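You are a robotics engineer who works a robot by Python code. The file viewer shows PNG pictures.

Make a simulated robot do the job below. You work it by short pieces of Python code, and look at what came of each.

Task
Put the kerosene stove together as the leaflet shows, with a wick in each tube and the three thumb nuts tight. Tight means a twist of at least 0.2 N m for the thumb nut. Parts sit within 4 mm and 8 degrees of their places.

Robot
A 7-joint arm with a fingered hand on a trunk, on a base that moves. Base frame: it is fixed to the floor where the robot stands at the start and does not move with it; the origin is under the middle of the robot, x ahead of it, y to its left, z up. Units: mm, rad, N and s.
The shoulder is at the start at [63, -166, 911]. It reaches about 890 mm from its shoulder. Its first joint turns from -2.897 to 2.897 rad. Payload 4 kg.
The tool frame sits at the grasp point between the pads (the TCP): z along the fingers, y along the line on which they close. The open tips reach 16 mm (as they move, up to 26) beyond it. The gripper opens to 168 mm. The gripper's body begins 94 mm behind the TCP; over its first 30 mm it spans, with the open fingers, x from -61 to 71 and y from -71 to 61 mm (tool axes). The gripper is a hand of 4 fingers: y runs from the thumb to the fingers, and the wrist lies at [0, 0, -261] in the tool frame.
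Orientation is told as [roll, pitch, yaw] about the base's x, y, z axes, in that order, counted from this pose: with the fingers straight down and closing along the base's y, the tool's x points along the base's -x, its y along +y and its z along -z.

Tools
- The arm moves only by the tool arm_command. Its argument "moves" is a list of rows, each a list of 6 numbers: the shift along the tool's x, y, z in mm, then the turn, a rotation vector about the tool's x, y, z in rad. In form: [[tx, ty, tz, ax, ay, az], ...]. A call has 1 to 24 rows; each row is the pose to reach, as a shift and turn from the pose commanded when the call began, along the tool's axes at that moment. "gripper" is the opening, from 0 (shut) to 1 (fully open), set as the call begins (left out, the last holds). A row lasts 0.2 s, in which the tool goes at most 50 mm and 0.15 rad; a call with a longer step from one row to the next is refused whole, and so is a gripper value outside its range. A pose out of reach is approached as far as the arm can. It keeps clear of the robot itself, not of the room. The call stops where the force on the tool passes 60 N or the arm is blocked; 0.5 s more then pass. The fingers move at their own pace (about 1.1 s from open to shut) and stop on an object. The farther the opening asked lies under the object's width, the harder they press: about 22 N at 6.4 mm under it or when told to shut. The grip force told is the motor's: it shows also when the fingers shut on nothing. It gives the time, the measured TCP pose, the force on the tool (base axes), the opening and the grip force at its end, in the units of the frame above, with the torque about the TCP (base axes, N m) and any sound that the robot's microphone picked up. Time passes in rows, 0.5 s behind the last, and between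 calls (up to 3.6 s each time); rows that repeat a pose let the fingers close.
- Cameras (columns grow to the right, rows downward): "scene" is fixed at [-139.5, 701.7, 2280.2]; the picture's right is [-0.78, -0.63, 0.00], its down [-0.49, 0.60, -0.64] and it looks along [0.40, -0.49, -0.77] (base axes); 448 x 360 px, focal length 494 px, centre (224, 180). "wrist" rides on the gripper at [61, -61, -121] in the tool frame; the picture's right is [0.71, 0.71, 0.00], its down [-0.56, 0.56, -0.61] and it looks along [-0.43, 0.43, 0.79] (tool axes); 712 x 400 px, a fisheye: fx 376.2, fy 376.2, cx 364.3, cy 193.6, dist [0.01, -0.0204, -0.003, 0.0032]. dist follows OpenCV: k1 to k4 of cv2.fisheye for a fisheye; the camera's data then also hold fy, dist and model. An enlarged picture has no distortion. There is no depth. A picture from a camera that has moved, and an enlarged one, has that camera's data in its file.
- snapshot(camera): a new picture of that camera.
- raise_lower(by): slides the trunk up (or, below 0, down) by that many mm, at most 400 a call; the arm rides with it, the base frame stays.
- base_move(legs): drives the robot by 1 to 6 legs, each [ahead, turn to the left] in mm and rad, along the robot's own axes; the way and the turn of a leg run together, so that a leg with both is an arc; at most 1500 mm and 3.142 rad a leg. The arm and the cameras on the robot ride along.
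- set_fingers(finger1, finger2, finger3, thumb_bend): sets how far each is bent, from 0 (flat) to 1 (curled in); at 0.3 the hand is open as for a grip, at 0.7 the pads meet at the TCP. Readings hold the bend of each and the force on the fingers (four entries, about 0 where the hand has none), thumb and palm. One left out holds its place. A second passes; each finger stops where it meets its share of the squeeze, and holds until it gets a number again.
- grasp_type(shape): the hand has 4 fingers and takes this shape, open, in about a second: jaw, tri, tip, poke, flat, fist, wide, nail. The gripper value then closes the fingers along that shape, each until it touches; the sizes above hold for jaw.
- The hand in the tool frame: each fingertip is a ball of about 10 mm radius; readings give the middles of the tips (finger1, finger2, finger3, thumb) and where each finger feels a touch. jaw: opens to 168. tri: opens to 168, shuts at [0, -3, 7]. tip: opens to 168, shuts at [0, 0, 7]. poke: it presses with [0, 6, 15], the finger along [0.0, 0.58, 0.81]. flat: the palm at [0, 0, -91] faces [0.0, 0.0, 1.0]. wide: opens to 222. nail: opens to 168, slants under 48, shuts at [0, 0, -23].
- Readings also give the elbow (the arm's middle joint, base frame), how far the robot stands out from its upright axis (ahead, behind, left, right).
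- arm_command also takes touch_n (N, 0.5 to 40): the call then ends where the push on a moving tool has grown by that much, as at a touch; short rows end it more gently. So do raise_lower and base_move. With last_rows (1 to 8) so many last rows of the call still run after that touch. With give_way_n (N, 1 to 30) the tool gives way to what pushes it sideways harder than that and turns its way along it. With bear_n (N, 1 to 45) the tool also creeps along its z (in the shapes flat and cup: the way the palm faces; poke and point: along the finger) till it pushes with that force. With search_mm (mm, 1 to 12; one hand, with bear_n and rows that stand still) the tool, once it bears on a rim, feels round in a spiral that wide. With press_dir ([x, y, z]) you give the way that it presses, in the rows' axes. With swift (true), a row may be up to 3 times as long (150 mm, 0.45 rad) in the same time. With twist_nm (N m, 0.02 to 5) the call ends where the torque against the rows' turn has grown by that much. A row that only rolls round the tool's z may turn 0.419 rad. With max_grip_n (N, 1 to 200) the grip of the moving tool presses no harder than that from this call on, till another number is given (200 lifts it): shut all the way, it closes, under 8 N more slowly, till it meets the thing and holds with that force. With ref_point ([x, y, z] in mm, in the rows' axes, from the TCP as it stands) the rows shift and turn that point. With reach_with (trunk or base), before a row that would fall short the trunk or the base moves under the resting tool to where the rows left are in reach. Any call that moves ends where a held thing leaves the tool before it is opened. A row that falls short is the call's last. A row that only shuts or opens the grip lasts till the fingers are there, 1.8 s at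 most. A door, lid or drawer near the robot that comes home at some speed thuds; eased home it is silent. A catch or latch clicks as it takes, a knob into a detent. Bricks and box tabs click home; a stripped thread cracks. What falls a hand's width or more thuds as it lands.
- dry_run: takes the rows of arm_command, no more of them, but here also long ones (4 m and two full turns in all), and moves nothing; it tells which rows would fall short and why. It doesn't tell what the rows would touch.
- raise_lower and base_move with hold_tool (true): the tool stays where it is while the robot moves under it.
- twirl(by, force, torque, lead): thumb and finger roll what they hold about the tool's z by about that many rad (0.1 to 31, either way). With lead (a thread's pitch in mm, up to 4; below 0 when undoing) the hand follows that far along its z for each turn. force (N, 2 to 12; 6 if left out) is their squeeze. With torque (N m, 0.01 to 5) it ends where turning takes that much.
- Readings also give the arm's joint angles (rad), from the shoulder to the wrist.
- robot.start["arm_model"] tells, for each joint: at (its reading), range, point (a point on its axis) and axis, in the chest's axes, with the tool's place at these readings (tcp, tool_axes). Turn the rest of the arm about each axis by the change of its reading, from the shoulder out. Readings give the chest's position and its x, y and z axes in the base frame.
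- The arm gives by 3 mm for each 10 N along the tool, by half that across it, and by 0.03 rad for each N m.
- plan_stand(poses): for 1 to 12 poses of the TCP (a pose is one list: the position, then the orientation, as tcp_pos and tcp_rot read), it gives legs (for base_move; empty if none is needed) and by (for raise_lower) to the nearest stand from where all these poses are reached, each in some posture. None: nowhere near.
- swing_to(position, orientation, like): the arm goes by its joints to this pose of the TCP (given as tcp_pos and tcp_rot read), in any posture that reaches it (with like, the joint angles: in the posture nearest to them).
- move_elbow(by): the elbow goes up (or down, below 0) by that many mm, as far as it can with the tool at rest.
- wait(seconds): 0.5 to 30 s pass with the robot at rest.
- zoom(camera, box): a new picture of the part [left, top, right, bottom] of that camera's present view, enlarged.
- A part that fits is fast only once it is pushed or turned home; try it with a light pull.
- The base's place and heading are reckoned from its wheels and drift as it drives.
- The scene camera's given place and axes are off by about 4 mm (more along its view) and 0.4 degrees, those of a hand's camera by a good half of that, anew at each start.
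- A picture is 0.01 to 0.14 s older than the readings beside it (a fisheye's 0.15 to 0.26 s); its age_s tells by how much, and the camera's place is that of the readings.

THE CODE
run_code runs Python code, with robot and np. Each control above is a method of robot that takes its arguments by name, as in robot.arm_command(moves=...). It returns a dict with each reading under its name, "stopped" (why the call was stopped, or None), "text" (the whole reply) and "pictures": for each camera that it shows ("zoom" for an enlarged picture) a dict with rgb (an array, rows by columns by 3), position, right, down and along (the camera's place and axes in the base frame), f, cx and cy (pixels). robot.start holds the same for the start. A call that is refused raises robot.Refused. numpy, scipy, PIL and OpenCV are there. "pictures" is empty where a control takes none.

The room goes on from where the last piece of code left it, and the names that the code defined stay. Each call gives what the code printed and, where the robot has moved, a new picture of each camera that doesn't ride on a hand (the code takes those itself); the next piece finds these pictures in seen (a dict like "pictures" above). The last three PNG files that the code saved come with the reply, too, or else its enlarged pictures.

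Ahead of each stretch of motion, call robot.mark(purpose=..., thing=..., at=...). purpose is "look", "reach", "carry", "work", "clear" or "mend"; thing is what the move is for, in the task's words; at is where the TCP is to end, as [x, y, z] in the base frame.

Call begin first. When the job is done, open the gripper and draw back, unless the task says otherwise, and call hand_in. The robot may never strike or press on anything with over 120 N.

Request:
begin()

```text
The code runs in /workdir/runs/start0.
time_s: 0.0
tcp_pos: [246.2, -363.1, 1091.7]
tcp_rot: [-0.002, -0.002, -0.001]
force: [0.3, 0.5, 0.8]
ft_torque: [0.04, -0.01, 0.0]
gripper_width: 168.0
finger_force: 0.0
shape: jaw
bend: [0.3, 0.3, 0.3, 0.3]
finger forces: [0.1, 0.0, 0.0, 0.1, 0.1, 0.1]
fingertips: [[92.7, -0.1, 7.2], [0.1, 94.2, 7.6], [-93.0, 0.0, 7.2], [-0.1, -93.7, 7.0]]
joint angles: [1.553, -0.731, -0.15, 1.506, -0.005, 1.785, -2.388]
elbow: [62.8, -164.8, 1256.8]
trunk travel left (down, up): [-475.0, 115.0]
robot x, y, heading: [5.0, -2.6, 0.002]
stands out: [351.0, 255.0, 267.0, 468.0]
chest position: [0.2, 0.3, 990.1]
chest axes: [[1.0, 0.0, 0.0], [0.0, 1.0, 0.0001], [0.0, -0.0001, 1.0]]
at 0 s; pictures: scene
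```

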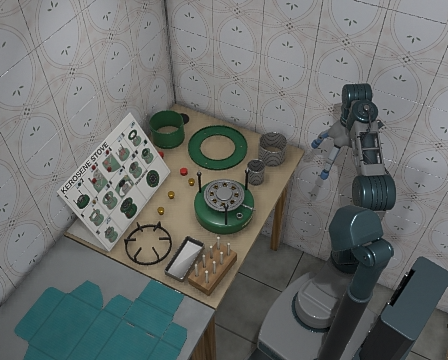

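```python
import json
from PIL import Image
print({k:(v if k!='pictures' else None) for k,v in robot.start.items()})
p=robot.start['pictures']['scene']
print({k:v for k,v in p.items() if k!='rgb'})
def save(p,name,scale=1):
    im=Image.fromarray(np.asarray(p['rgb']).astype(np.uint8))
    if scale!=1: im=im.resize((int(im.width*scale),int(im.height*scale)),Image.LANCZOS)
    im.save(name)
r=robot.zoom(camera='scene',box=[50,105,180,255])
z=r['pictures']['zoom'];print(z['rgb'].shape,{k:v for k,v in z.items() if k!='rgb'})
save(z,'leaf.png')
r=robot.zoom(camera='scene',box=[120,100,310,310]);save(r['pictures']['zoom'],'parts.png')
r=robot.snapshot(camera='wrist');save(r['pictures']['wrist'],'w.png');print({k:v for k,v in r['pictures']['wrist'].items() if k!='rgb'})
```

```text
{'stopped': None, 'text': 'time_s: 0.0\ntcp_pos: [246.2, -363.1, 1091.7]\ntcp_rot: [-0.002, -0.002, -0.001]\nforce: [0.3, 0.5, 0.8]\nft_torque: [0.04, -0.01, 0.0]\ngripper_width: 168.0\nfinger_force: 0.0\nshape: jaw\nbend: [0.3, 0.3, 0.3, 0.3]\nfinger forces: [0.1, 0.0, 0.0, 0.1, 0.1, 0.1]\nfingertips: [[92.7, -0.1, 7.2], [0.1, 94.2, 7.6], [-93.0, 0.0, 7.2], [-0.1, -93.7, 7.0]]\njoint angles: [1.553, -0.731, -0.15, 1.506, -0.005, 1.785, -2.388]\nelbow: [62.8, -164.8, 1256.8]\ntrunk travel left (down, up): [-475.0, 115.0]\nrobot x, y, heading: [5.0, -2.6, 0.002]\nstands out: [351.0, 255.0, 267.0, 468.0]\nchest position: [0.2, 0.3, 990.1]\nchest axes: [[1.0, 0.0, 0.0], [0.0, 1.0, 0.0001], [0.0, -0.0001, 1.0]]', 'time_s': 0.0, 'tcp_pos': [246.2, -363.1, 1091.7], 'tcp_rot': [-0.002, -0.002, -0.001], 'force': [0.3, 0.5, 0.8], 'ft_torque': [0.04, -0.01, 0.0], 'gripper_width': 168.0, 'finger_force': 0.0, 'shape': 'jaw', 'bend': [0.3, 0.3, 0.3, 0.3], 'finger forces': [0.1, 0.0, 0.0, 0.1, 0.1, 0.1], 'fingertips':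 [[92.7, -0.1, 7.2], [0.1, 94.2, 7.6], [-93.0, 0.0, 7.2], [-0.1, -93.7, 7.0]], 'joint angles': [1.553, -0.731, -0.15, 1.506, -0.005, 1.785, -2.388], 'elbow': [62.8, -164.8, 1256.8], 'trunk travel left (down, up)': [-475.0, 115.0], 'robot x, y, heading': [5.0, -2.6, 0.002], 'stands out': [351.0, 255.0, 267.0, 468.0], 'chest position': [0.2, 0.3, 990.1], 'chest axes': [[1.0, 0.0, 0.0], [0.0, 1.0, 0.0001], [0.0, -0.0001, 1.0]], 'pictures': None, 'arm_model': {'at': [1.55247, -0.73077, -0.14992, 1.50587, -0.00436, 1.7853, -2.38813], 'range': [[-2.86234, 2.86234], [-2.35619, 2.35619], [-1.46608, 2.05949], [0.03491, 2.56563], [-1.46608, 1.46608], [-2.00713, 2.00713], [-3.00197, 3.00197]], 'point': [[60.0, 0.1, -159.7], [63.1, -165.9, -79.7], [63.1, -165.9, 0.1], [60.6, -163.2, 264.8], [196.1, -309.0, 345.0], [246.2, -362.3, 360.9], [246.1, -362.4, 290.9]], 'axis': [[0.0, -0.0001, -1.0], [0.0, -0.0001, -1.0], [0.7323, 0.681, -0.0001], [0.7323, 0.681, -0.0001], [0.1451, -0.1561, -0.977], [0.7294, 0.6841, -0.001], [-0.0006, -0.0008, -1.0]], 'slides': [False, False, False, False, False, False, False], 'tcp': [246.0, -362.5, 100.2], 'tool_axes': [[-1.0, 0.0001, 0.0006], [0.0001, 1.0, -0.0008], [-0.0006, -0.0008, -1.0]]}}
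{'position': array([-139.5,  701.7, 2280.2]), 'right': array([-0.7759, -0.6309,  0.    ]), 'down': array([-0.4872,  0.5992, -0.6353]), 'along': array([ 0.4008, -0.4929, -0.7722]), 'f': 494.5, 'cx': 224.0, 'cy': 180.0, 'age_s': 0.076}
(360, 448, 3) {'position': array([-139.5,  701.7, 2280.2]), 'right': array([-0.7759, -0.6309,  0.    ]), 'down': array([-0.4872,  0.5992, -0.6353]), 'along': array([ 0.4008, -0.4929, -0.7722]), 'f': 1186.9, 'cx': 485.6, 'cy': 180.0, 'age_s': 0.076}
{'position': array([ 183.8, -423.3, 1211.7]), 'right': array([-0.707 ,  0.7072, -0.    ]), 'down': array([0.5583, 0.5582, 0.6137]), 'along': array([ 0.4341,  0.4339, -0.7895]), 'f': 376.2, 'cx': 364.3, 'cy': 193.6, 'fy': 376.2, 'dist': array([ 0.01  , -0.0204, -0.003 ,  0.0032]), 'model': 'fisheye', 'age_s': 0.188}
at 0 s; pictures: leaf.png, parts.png, w.png
```

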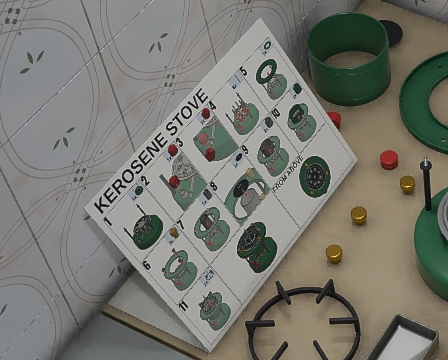

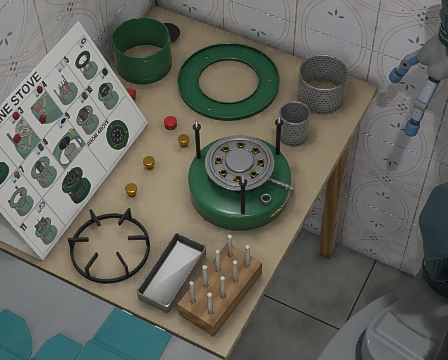

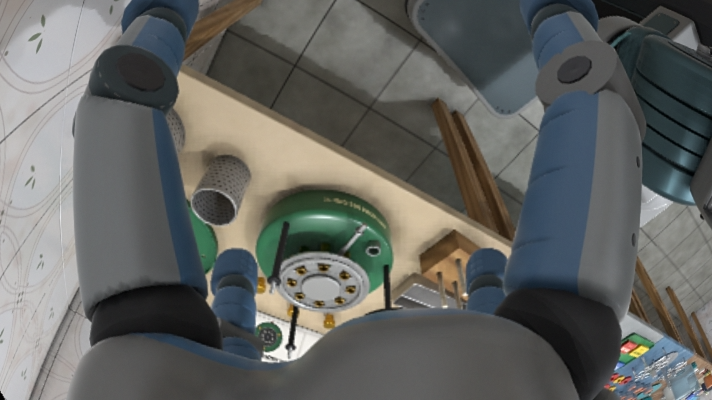

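```python
import cv2
def ray(p,u,v):
    x=(u-p['cx'])/p['f']; y=(v-p['cy'])/p.get('fy',p['f'])
    if p.get('model')=='fisheye':
        th_d=np.hypot(x,y); th=th_d;k=p['dist']
        for i in range(20):
            th=th_d/(1+k[0]*th**2+k[1]*th**4+k[2]*th**6+k[3]*th**8)
        if th_d>1e-9:
            d=np.array([x/th_d*np.sin(th),y/th_d*np.sin(th),np.cos(th)])
        else: d=np.array([0,0,1.])
    else: d=np.array([x,y,1.])
    d=d[0]*np.array(p['right'])+d[1]*np.array(p['down'])+d[2]*np.array(p['along'])
    return d/np.linalg.norm(d)
def hit(p,u,v,z):
    d=ray(p,u,v);o=np.array(p['position']);return o+d*(z-o[2])/d[2]
def proj(p,P):
    P=np.asarray(P,float);d=P-np.array(p['position'])
    x=d@np.array(p['right']);y=d@np.array(p['down']);z=d@np.array(p['along'])
    if p.get('model')=='fisheye':
        r=np.hypot(x,y);th=np.arctan2(r,z);k=p['dist']
        td=th*(1+k[0]*th**2+k[1]*th**4+k[2]*th**6+k[3]*th**8)
        s=td/np.maximum(r,1e-9)
        return np.stack([p['cx']+p['f']*x*s,p['cy']+p['fy']*y*s],-1)
    return np.stack([p['cx']+p['f']*x/z,p['cy']+p['f']*y/z],-1)
def zoom(cam,box):
    return robot.zoom(camera=cam,box=[float(b) for b in box])['pictures']['zoom']
def mosaic(cam,box,S=6):
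    l,t,r,b=box
    W,H=int((r-l)*S),int((b-t)*S)
    acc=np.zeros((H,W,3));wt=np.zeros((H,W,1))
    base=robot.snapshot(camera=cam)['pictures'][cam]
    tw,th=448/S,360/S
    nx=int(np.ceil((r-l)/(tw*0.9)));ny=int(np.ceil((b-t)/(th*0.9)))
    for x0 in np.linspace(l,r-tw,nx):
        for y0 in np.linspace(t,b-th,ny):
            z=zoom(cam,[x0,y0,x0+tw,y0+th])
            s=z['f']/base['f']
            # big pixel U -> base pixel l+U/S -> zoom pixel
            M=np.array([[s/S,0,(l-base['cx'])*s+z['cx']],[0,s/S,(t-base['cy'])*s+z['cy']]])
            im=cv2.warpAffine(z['rgb'].astype(np.float32),M,(W,H),flags=cv2.INTER_CUBIC|cv2.WARP_INVERSE_MAP,borderMode=cv2.BORDER_REPLICATE)
            m=cv2.warpAffine(np.ones(z['rgb'].shape[:2],np.float32),M,(W,H),flags=cv2.INTER_NEAREST|cv2.WARP_INVERSE_MAP)[...,None]
            acc+=im*m;wt+=m
    out=dict(base);out['rgb']=np.clip(acc/np.maximum(wt,1e-6),0,255).astype(np.uint8)
    out['f']=base['f']*S;out['cx']=(base['cx']-l)*S;out['cy']=(base['cy']-t)*S
    return out
M0=mosaic('scene',[45,95,315,315])
save(M0,'m0.png')
src=np.array([[55,194.5],[132.3,111.6],[171,171.5],[109.5,251.5]])
src=((src-[45,95])*6).astype(np.float32)
dst=np.array([[0,0],[1500,0],[1500,1060],[0,1060]],np.float32)+20
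Hh=cv2.getPerspectiveTransform(src,dst)
Image.fromarray(cv2.warpPerspective(M0['rgb'],Hh,(1540,1100),flags=cv2.INTER_CUBIC)).save('leaf.png')
```

```text
at 0 s; pictures: m0.png, leaf.png
```

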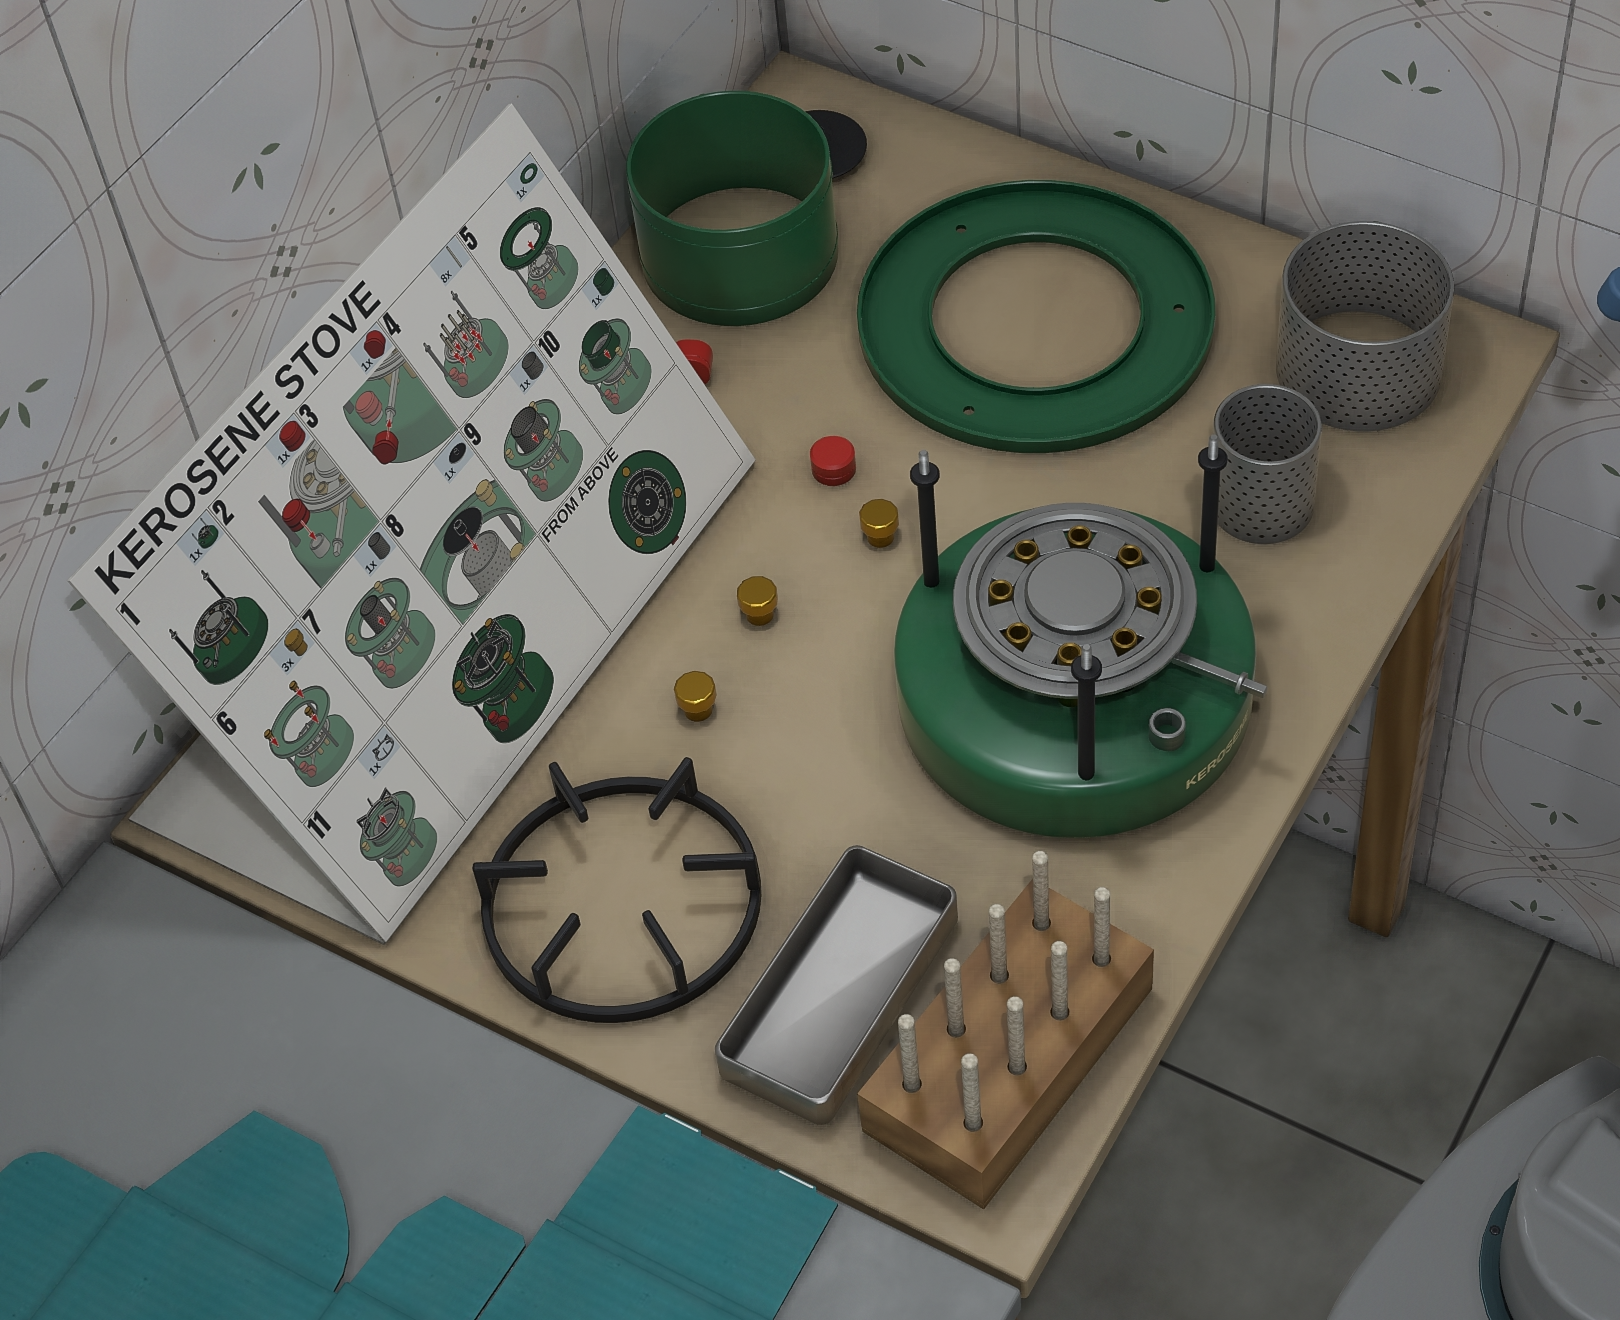

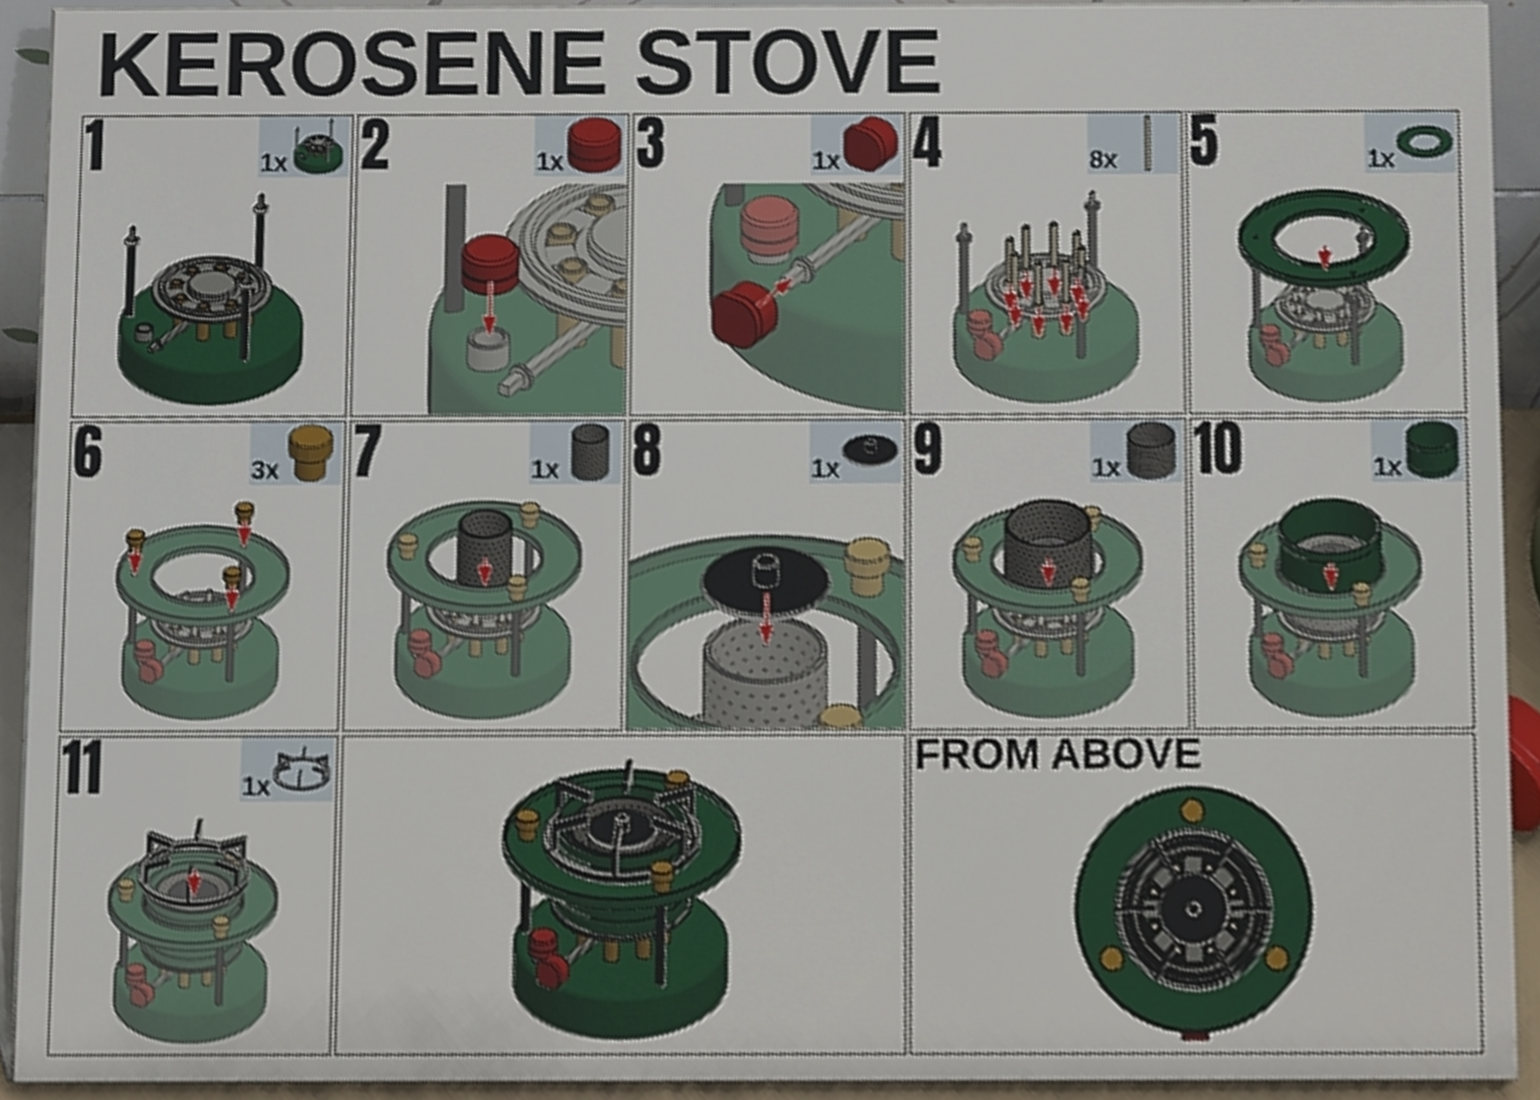

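```python
W0=robot.snapshot(camera='wrist')['pictures']['wrist']
Z1=zoom('wrist',[240,170,420,350]);print(Z1['rgb'].shape,{k:v for k,v in Z1.items() if k!='rgb'});save(Z1,'a.png',2)
Z2=zoom('wrist',[390,215,510,320]);save(Z2,'b.png',2)
Z3=zoom('wrist',[160,100,300,310]);save(Z3,'c.png',2)
```

```text
(712, 712, 3) {'position': array([ 183.8, -423.3, 1211.7]), 'right': array([-0.707 ,  0.7072, -0.    ]), 'down': array([0.5583, 0.5582, 0.6137]), 'along': array([ 0.4341,  0.4339, -0.7895]), 'f': 1357.5, 'cx': 496.3, 'cy': 88.4, 'age_s': 0.188}
at 0 s; pictures: a.png, b.png, c.png
```

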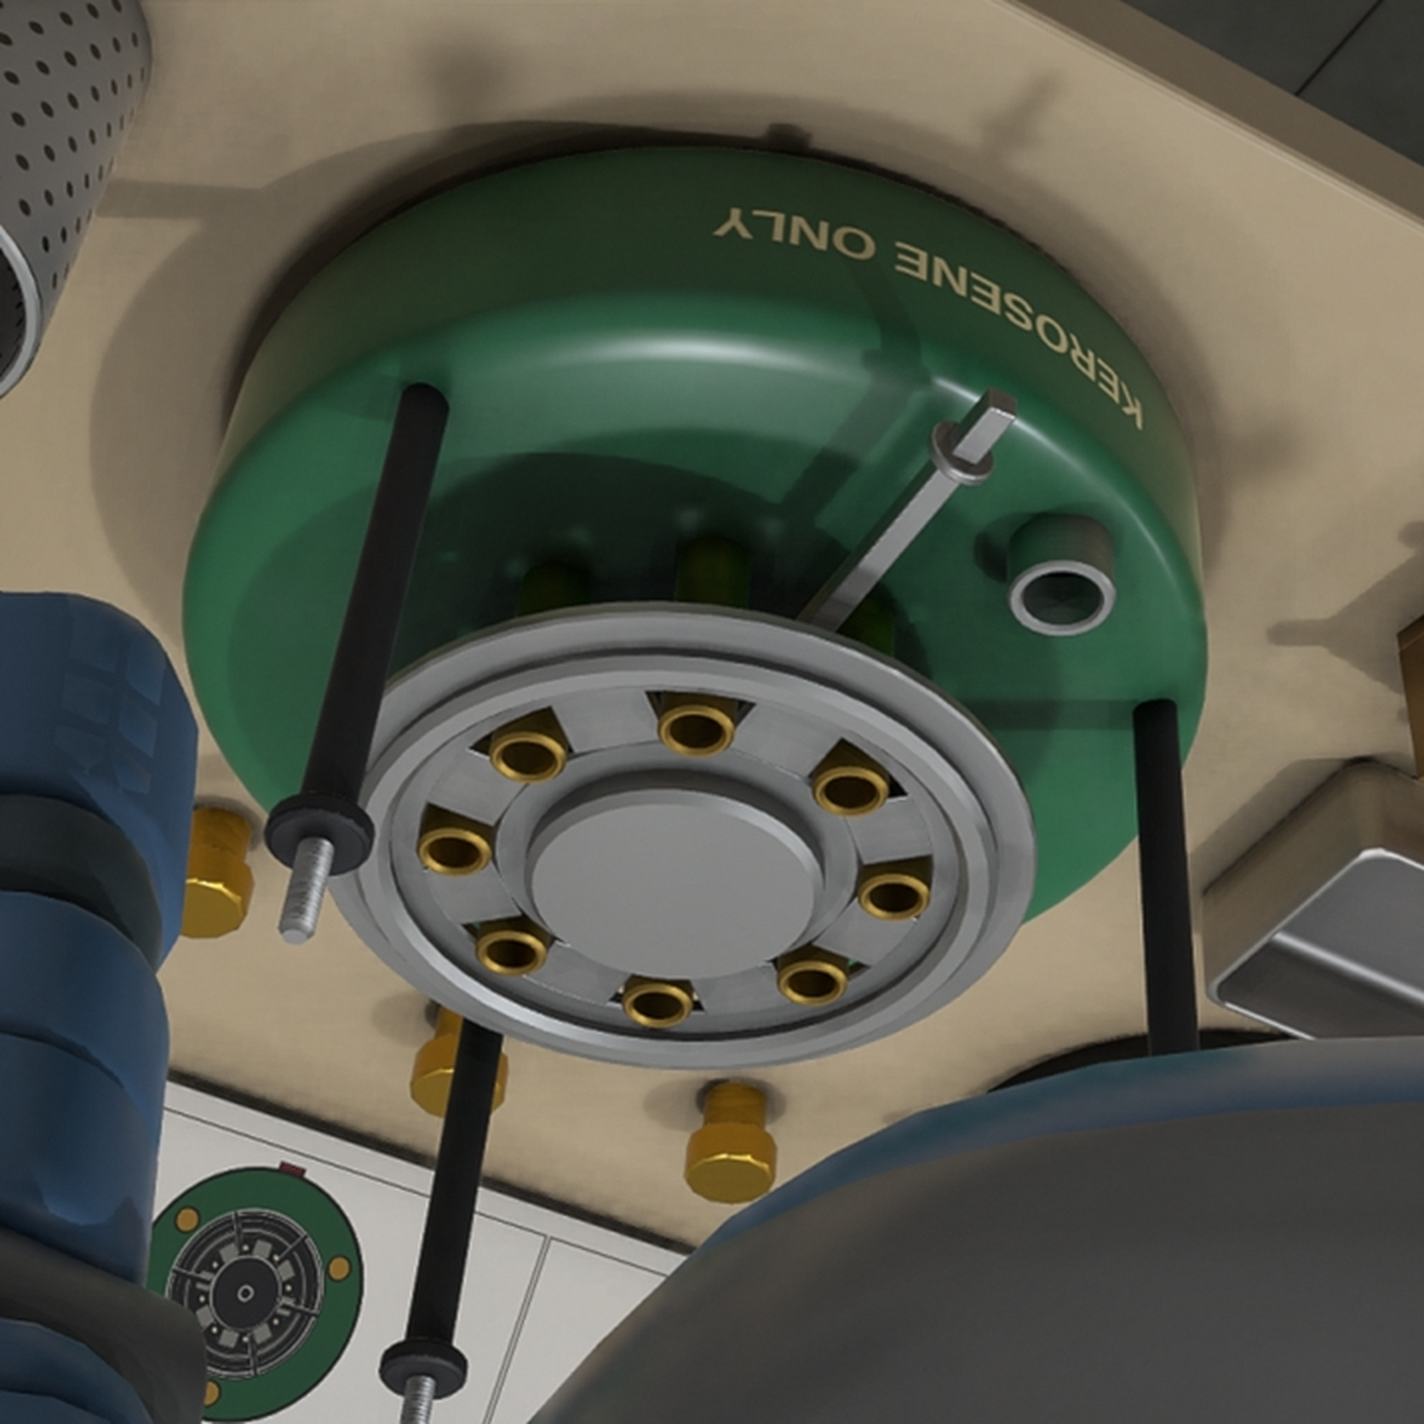

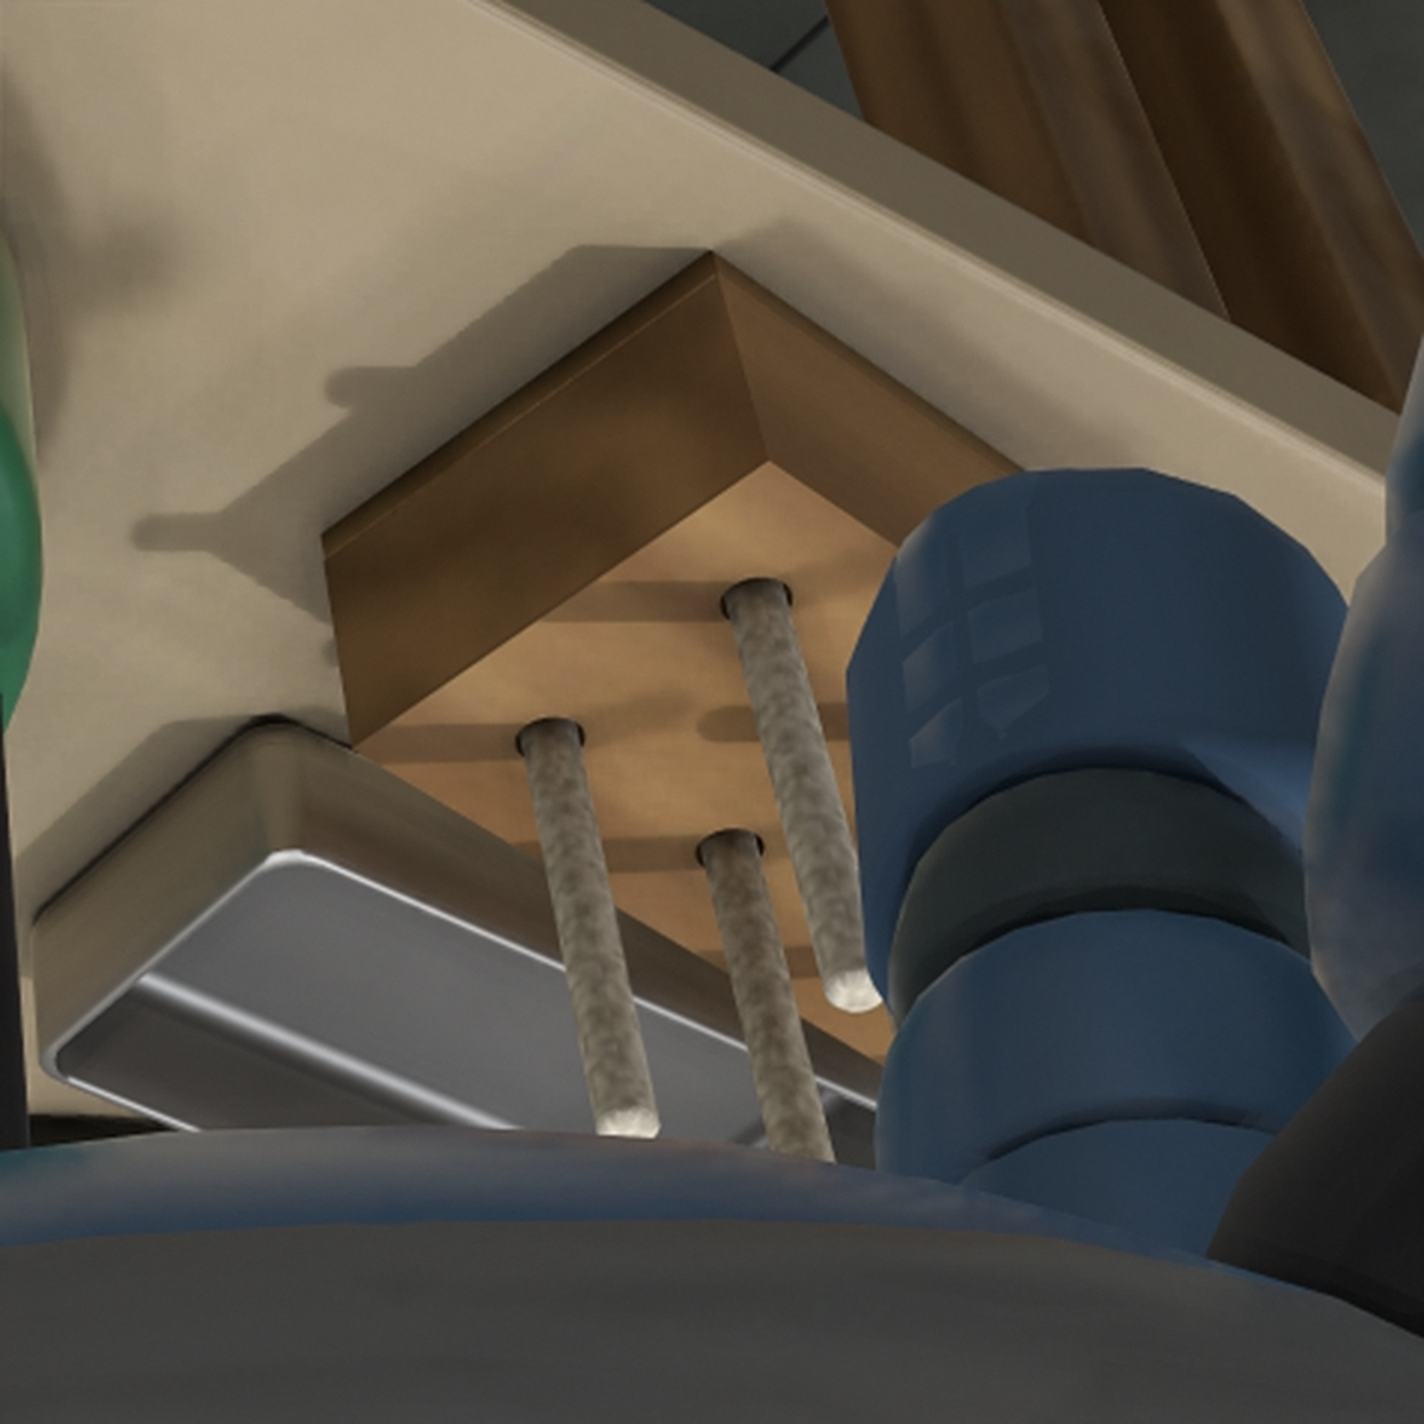

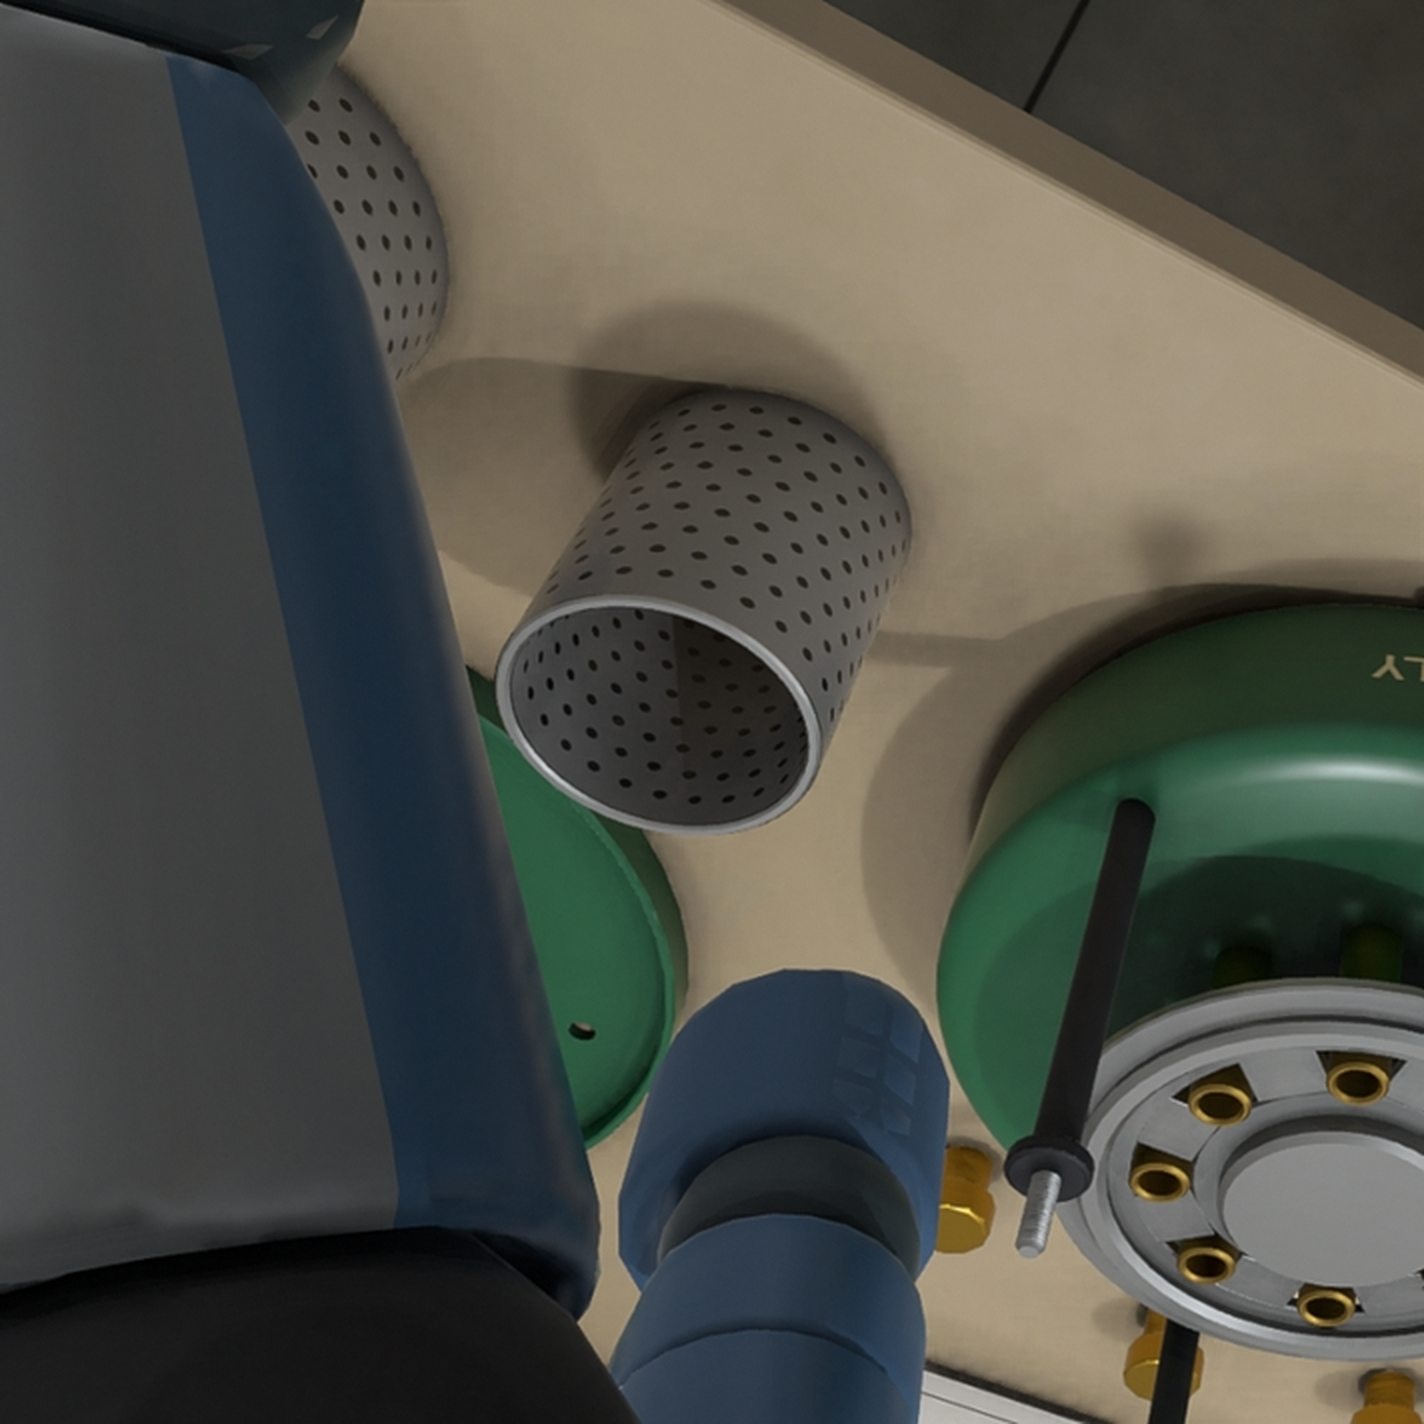

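```python
np.set_printoptions(precision=1,suppress=True,linewidth=160)
def tri(obs):
    A=np.zeros((3,3));b=np.zeros(3);L=[]
    for p,u,v in obs:
        d=ray(p,u,v);o=np.array(p['position']);P=np.eye(3)-np.outer(d,d);A+=P;b+=P@o;L.append((o,d,P))
    X=np.linalg.solve(A,b)
    return X,[round(float(np.linalg.norm(P@(X-o))),1) for o,d,P in L]
def sc(p,s):
    q=dict(p);q['f']=p['f']*s;q['cx']=p['cx']*s;q['cy']=p['cy']*s
    if 'fy' in p:q['fy']=p['fy']*s
    return q
Z1s,Z2s,Z3s=sc(Z1,2),sc(Z2,2),sc(Z3,2)
tm=[(1079,535),(1130,554),(1149,596),(1124,637),(1069,653),(1018,633),(1000,589),(1025,549)]
tw=[(454,851),(527,756),(696,729),(851,789),(894,896),(811,983),(657,1004),(511,953)]
for k in range(8):
    e=[tri([(M0,*tm[i]),(Z1s,*tw[(i+k)%8])]) for i in range(8)]
    print(k,np.mean([x[1][0] for x in e]),np.std([x[0][2] for x in e]))
for i in range(8): print(tri([(M0,*tm[i]),(Z1s,*tw[i])]))
print('neck',tri([(M0,1167,722),(Z1s,1062,597)]))
print('spindle tip',tri([(M0,1264,690),(Z1s,1001,404)]))
print('spindle collar',tri([(M0,1241,683),(Z1s,962,453)]))
print('postB tip',tri([(M0,1213,438),(Z1s,295,936)]))
print('postB collar',tri([(M0,1212,458),(Z1s,320,838)]))
print('postA collar',tri([(M0,925,473),(Z1s,423,1375)]))
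print('nut1',tri([(M0,695,686),(Z1s,731,1174)]))
print('block corner top',tri([(M0,1153,951),(Z2s,769,461)]))
print('block corner bot',tri([(M0,1153,987),(Z2s,713,252)]))
print('block corner2 top',tri([(M0,1037,880),(Z2s,355,750)]))
print('wick',tri([(M0,1102,893),(Z2s,855,992)]))
print('wick',tri([(M0,1040,857),(Z2s,629,1124)]))
print('wickhole',tri([(M0,1101,960),(Z2s,756,600)]))
print('inner top',tri([(M0,1267,424),(Z3s,660,715)]))
```

```text
0 3.1 0.16515620970816208
1 9.075 16.72083396209975
2 16.9375 30.890464054139088
3 21.9625 40.389331273552386
4 23.987499999999997 43.72645012617493
5 21.925 40.36235835676136
6 16.9125 30.830907412713888
7 9.4625 16.636971134857788
(array([ 577.7, -186.9,  863.5]), [3.1, 3.1])
(array([ 544.2, -195. ,  863.7]), [3.0, 3.0])
(array([ 514.9, -176.9,  863.8]), [3.1, 3.1])
(array([ 507.2, -143.2,  863.6]), [3.3, 3.3])
(array([ 525.5, -113.6,  863.3]), [3.0, 3.0])
(array([ 558.8, -105.9,  863.4]), [2.8, 2.8])
(array([ 588.1, -124.2,  863.4]), [3.3, 3.3])
(array([ 596.3, -157.5,  863.4]), [3.2, 3.2])
neck (array([ 462.1, -128.8,  832.5]), [3.3, 3.3])
spindle tip (array([ 428.5, -179.7,  839.9]), [3.1, 3.1])
spindle collar (array([ 442.8, -175.6,  839.2]), [2.9, 2.9])
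postB tip (array([ 523.2, -245.5,  942.7]), [2.3, 2.3])
postB collar (array([ 523. , -245.7,  923.7]), [2.7, 2.7])
postA collar (array([ 648.5, -127.6,  924. ]), [3.0, 3.0])
nut1 (array([724.9,   9.1, 785.5]), [4.5, 4.5])
block corner top (array([381.2, -13.4, 805.3]), [2.8, 2.8])
block corner bot (array([380.7, -14.8, 763.1]), [3.3, 3.3])
block corner2 top (array([463.6,  -7.7, 806.6]), [2.1, 2.1])
wick (array([401.1,   9.5, 875.6]), [2.8, 2.8])
wick (array([442.5,  13.1, 875. ]), [3.2, 3.2])
wickhole (array([400.6,  10. , 805.2]), [2.9, 2.9])
inner top (array([ 553.2, -348.3,  840.9]), [3.2, 3.2])
at 0 s; pictures: none, as the robot has not moved
```

```python
T=762
for n,(u,v,z) in dict(cap=(833,452,T+20),knob=(692,352,T+25),nut1=(695,686,T+25),nut2=(757,591,T+25),nut3=(879,514,T+25),
  plateL=(858,313,T+10),plateR=(1215,313,T+10),plateInL=(931,312,T+10),plateInR=(1142,312,T+10),h1=(961,228,T+3),h2=(1178,307,T+3),h3=(968,409,T+3),
  drumL=(628,165,T+90),drumR=(831,165,T+90),drumBotR=(837,255,T),drumBot=(735,324,T),disc=(833,143,T+5),discR=(867,143,T+5),
  outL=(1283,283,T+80),outR=(1453,283,T+80),inL=(1214,423,T+80),inR=(1320,423,T+80),
  trivL=(481,900,T+5),trivR=(761,895,T+5),
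  tabNR=(1558,330,T),tabNL=(1027,1285,T),tabFR=(780,50,T),tabFL=(113,832,T),leafBL=(386,940,T),leafBR=(755,460,T),
  legfoot=(1372,930,0),floorwall=(1550,938,0),baseFront=(1600,1058,250)).items():
    print(n,hit(M0,u,v,z))
# leaflet top corners: lie straight behind bottom corners
for z in (950,1000,1050): print(z,hit(M0,70,578,z),hit(M0,512,104,z))
S=mosaic('scene',[230,60,448,360],3);save(S,'s.png')
K=zoom('scene',[150,135,200,180]);save(K,'k.png',3)
K2=zoom('scene',[145,105,200,152]);save(K2,'k2.png',3)
```

```text
cap [ 793.9 -192.3  782. ]
knob [ 925.5 -195.4  787. ]
nut1 [728.9   7.1 787. ]
nut2 [750.1 -72.1 787. ]
nut3 [ 731.9 -168.7  787. ]
plateL [ 872.1 -303.9  772. ]
plateR [ 679.2 -460.8  772. ]
plateInL [ 833.3 -336.7  772. ]
plateInR [ 719.2 -429.4  772. ]
h1 [ 875.1 -417.6  765. ]
h2 [ 706.6 -454.4  765. ]
h3 [ 759. -289.  765.]
drumL [1034.6 -254.9  852. ]
drumR [ 926.  -343.2  852. ]
drumBotR [ 928.2 -343.4  762. ]
drumBot [ 938.4 -248.5  762. ]
disc [1003.9 -423.5  767. ]
discR [ 984.5 -439.3  767. ]
outL [ 622.6 -457.4  842. ]
outR [ 534.2 -529.3  842. ]
inL [ 582.8 -329.4  842. ]
inR [ 529.9 -372.4  842. ]
trivL [730.2 192.3 767. ]
trivR [603.1  84.5 767. ]
tabNR [ 489.1 -606.5  762. ]
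tabNL [323.1 173.5 762. ]
tabFR [1107.2 -477.5  762. ]
tabFL [942.1 298.3 762. ]
leafBL [756.6 245.4 762. ]
leafBR [ 842.3 -165.9  762. ]
legfoot [ 532.  -545.2    0. ]
floorwall [ 404.4 -638.4    0. ]
baseFront [ 255.9 -425.9  250. ]
950 [963.2 252.5 950. ] [1053.2 -182.3  950. ]
1000 [ 921.7  269.4 1000. ] [1008.4 -149.1 1000. ]
1050 [ 880.3  286.3 1050. ] [ 963.5 -115.8 1050. ]
at 0 s; pictures: s.png, k.png, k2.png
```

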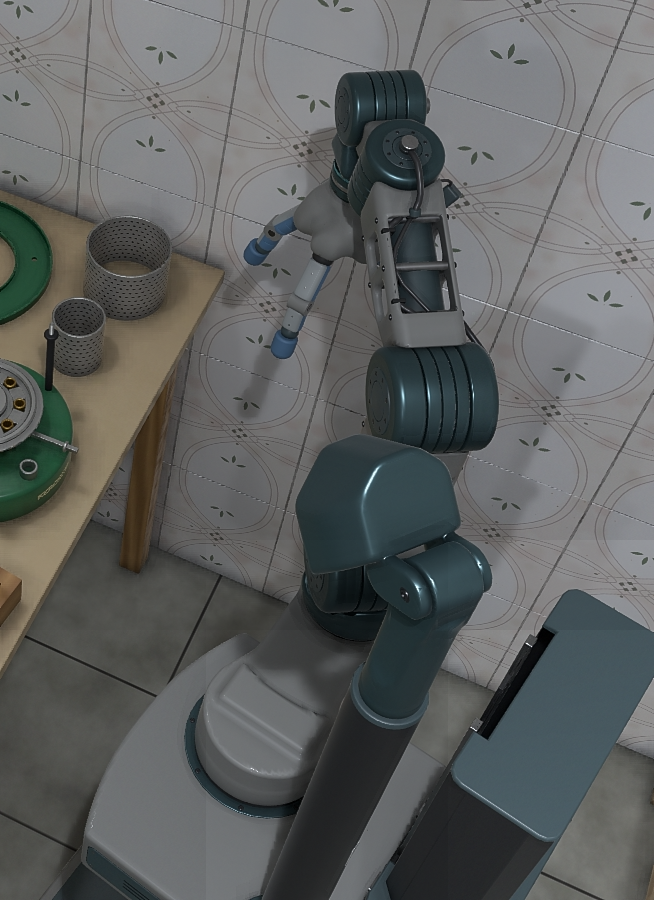

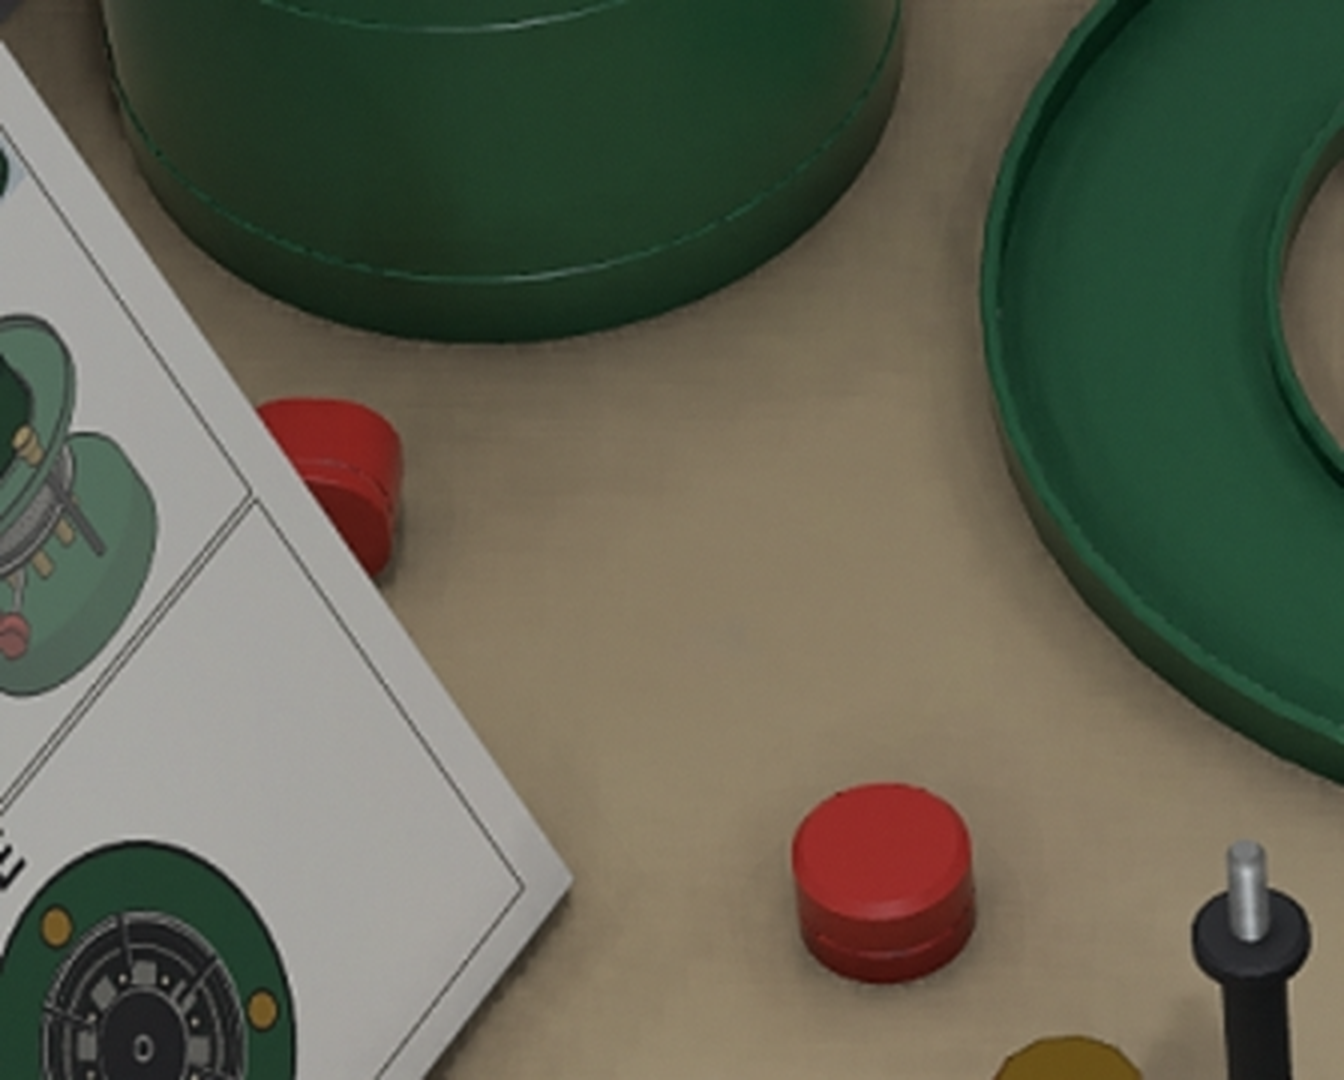

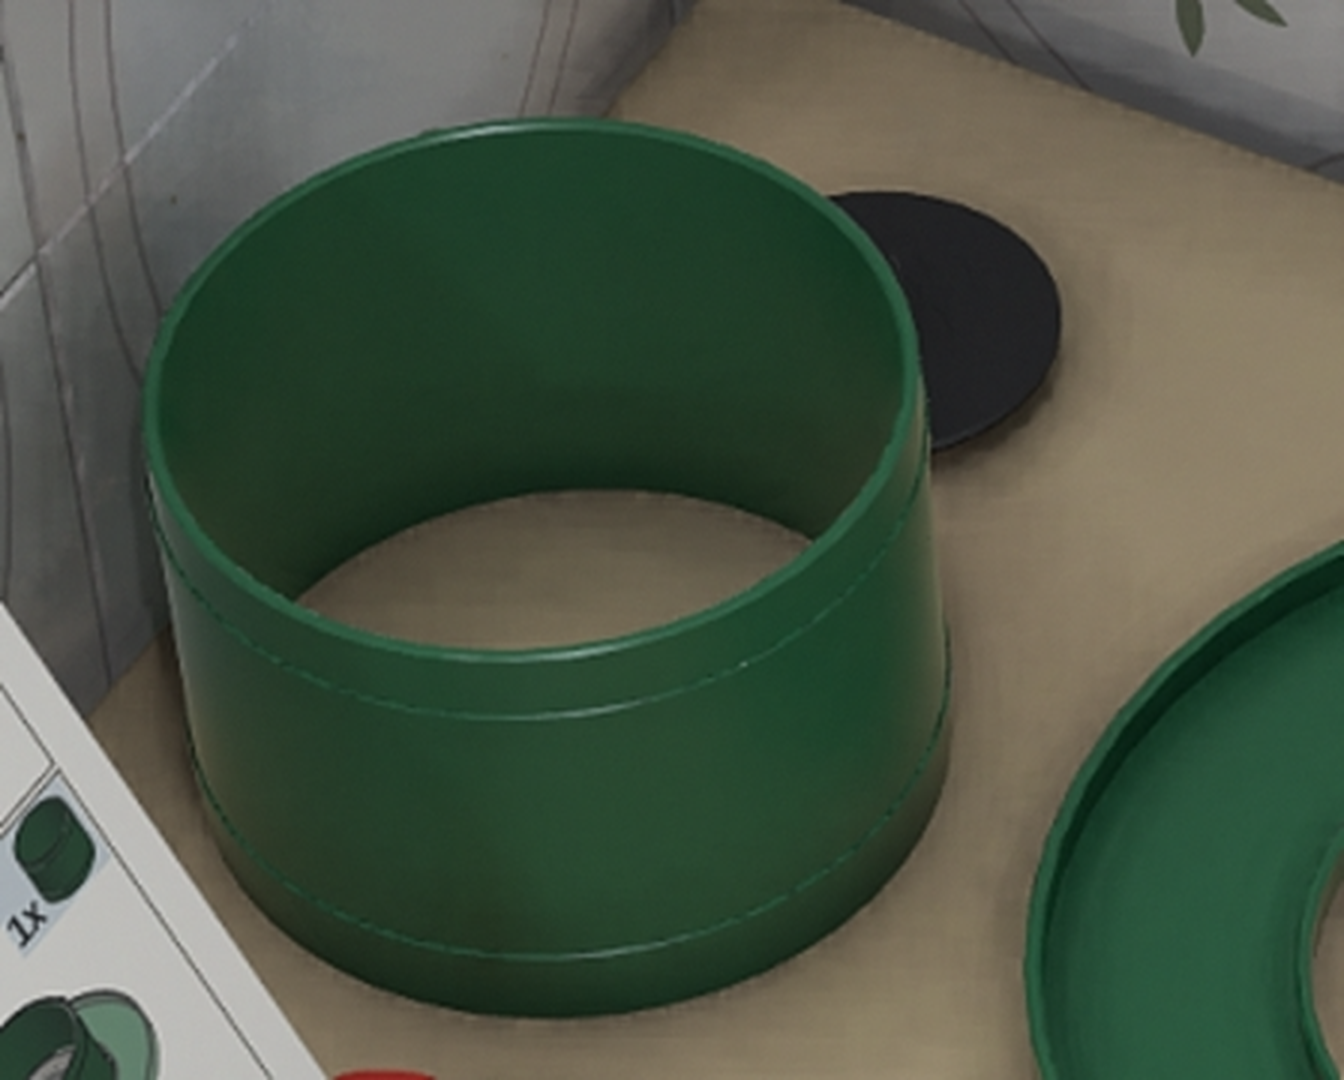

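```python
P=dict(cap=[794,-192,780,0,0,0],neck=[462,-129,840,0,0,0],knob=[925,-190,785,0,0,0],spin=[425,-180,845,0,0,0],wick=[375,120,870,0,0,0],wickhi=[375,120,1050,0,0,0],
 plate=[776,-383,775,0,0,0],top=[552,-150,1100,0,0,0],disc=[1004,-424,790,0,0,0],drum=[980,-299,850,0,0,0],drumhi=[980,-299,1060,0,0,0],triv=[667,138,790,0,0,0])
for k,v in P.items():
    r=robot.plan_stand(poses=[v]);print(k,r['text'])
print(robot.plan_stand(poses=list(P.values()))['text'])
S=mosaic('scene',[200,200,448,360],4);save(S,'s.png')
```

```text
cap legs: [[0.0, -0.464], [167.7, 0.0], [0.0, 0.988]]
by: 100.0
neck legs: []
by: 0.0
knob legs: [[0.0, -0.464], [503.1, 0.0], [0.0, 0.988]]
by: -200.0
spin legs: []
by: 0.0
wick legs: []
by: 0.0
wickhi legs: [[75.0, 0.0]]
by: 100.0
plate legs: [[0.0, -0.785], [318.2, 0.0], [0.0, 0.785]]
by: 100.0
top legs: [[75.0, 0.0], [0.0, 0.262]]
by: 100.0
disc legs: [[0.0, -0.464], [503.1, 0.0], [0.0, 0.988]]
by: -200.0
drum legs: [[0.0, -0.464], [503.1, 0.0], [0.0, 0.988]]
by: -200.0
drumhi legs: None
by: None
triv legs: [[0.0, 0.785], [106.1, 0.0], [0.0, -0.262]]
by: 0.0
legs: None
by: None
at 0 s; pictures: scene, s.png
```

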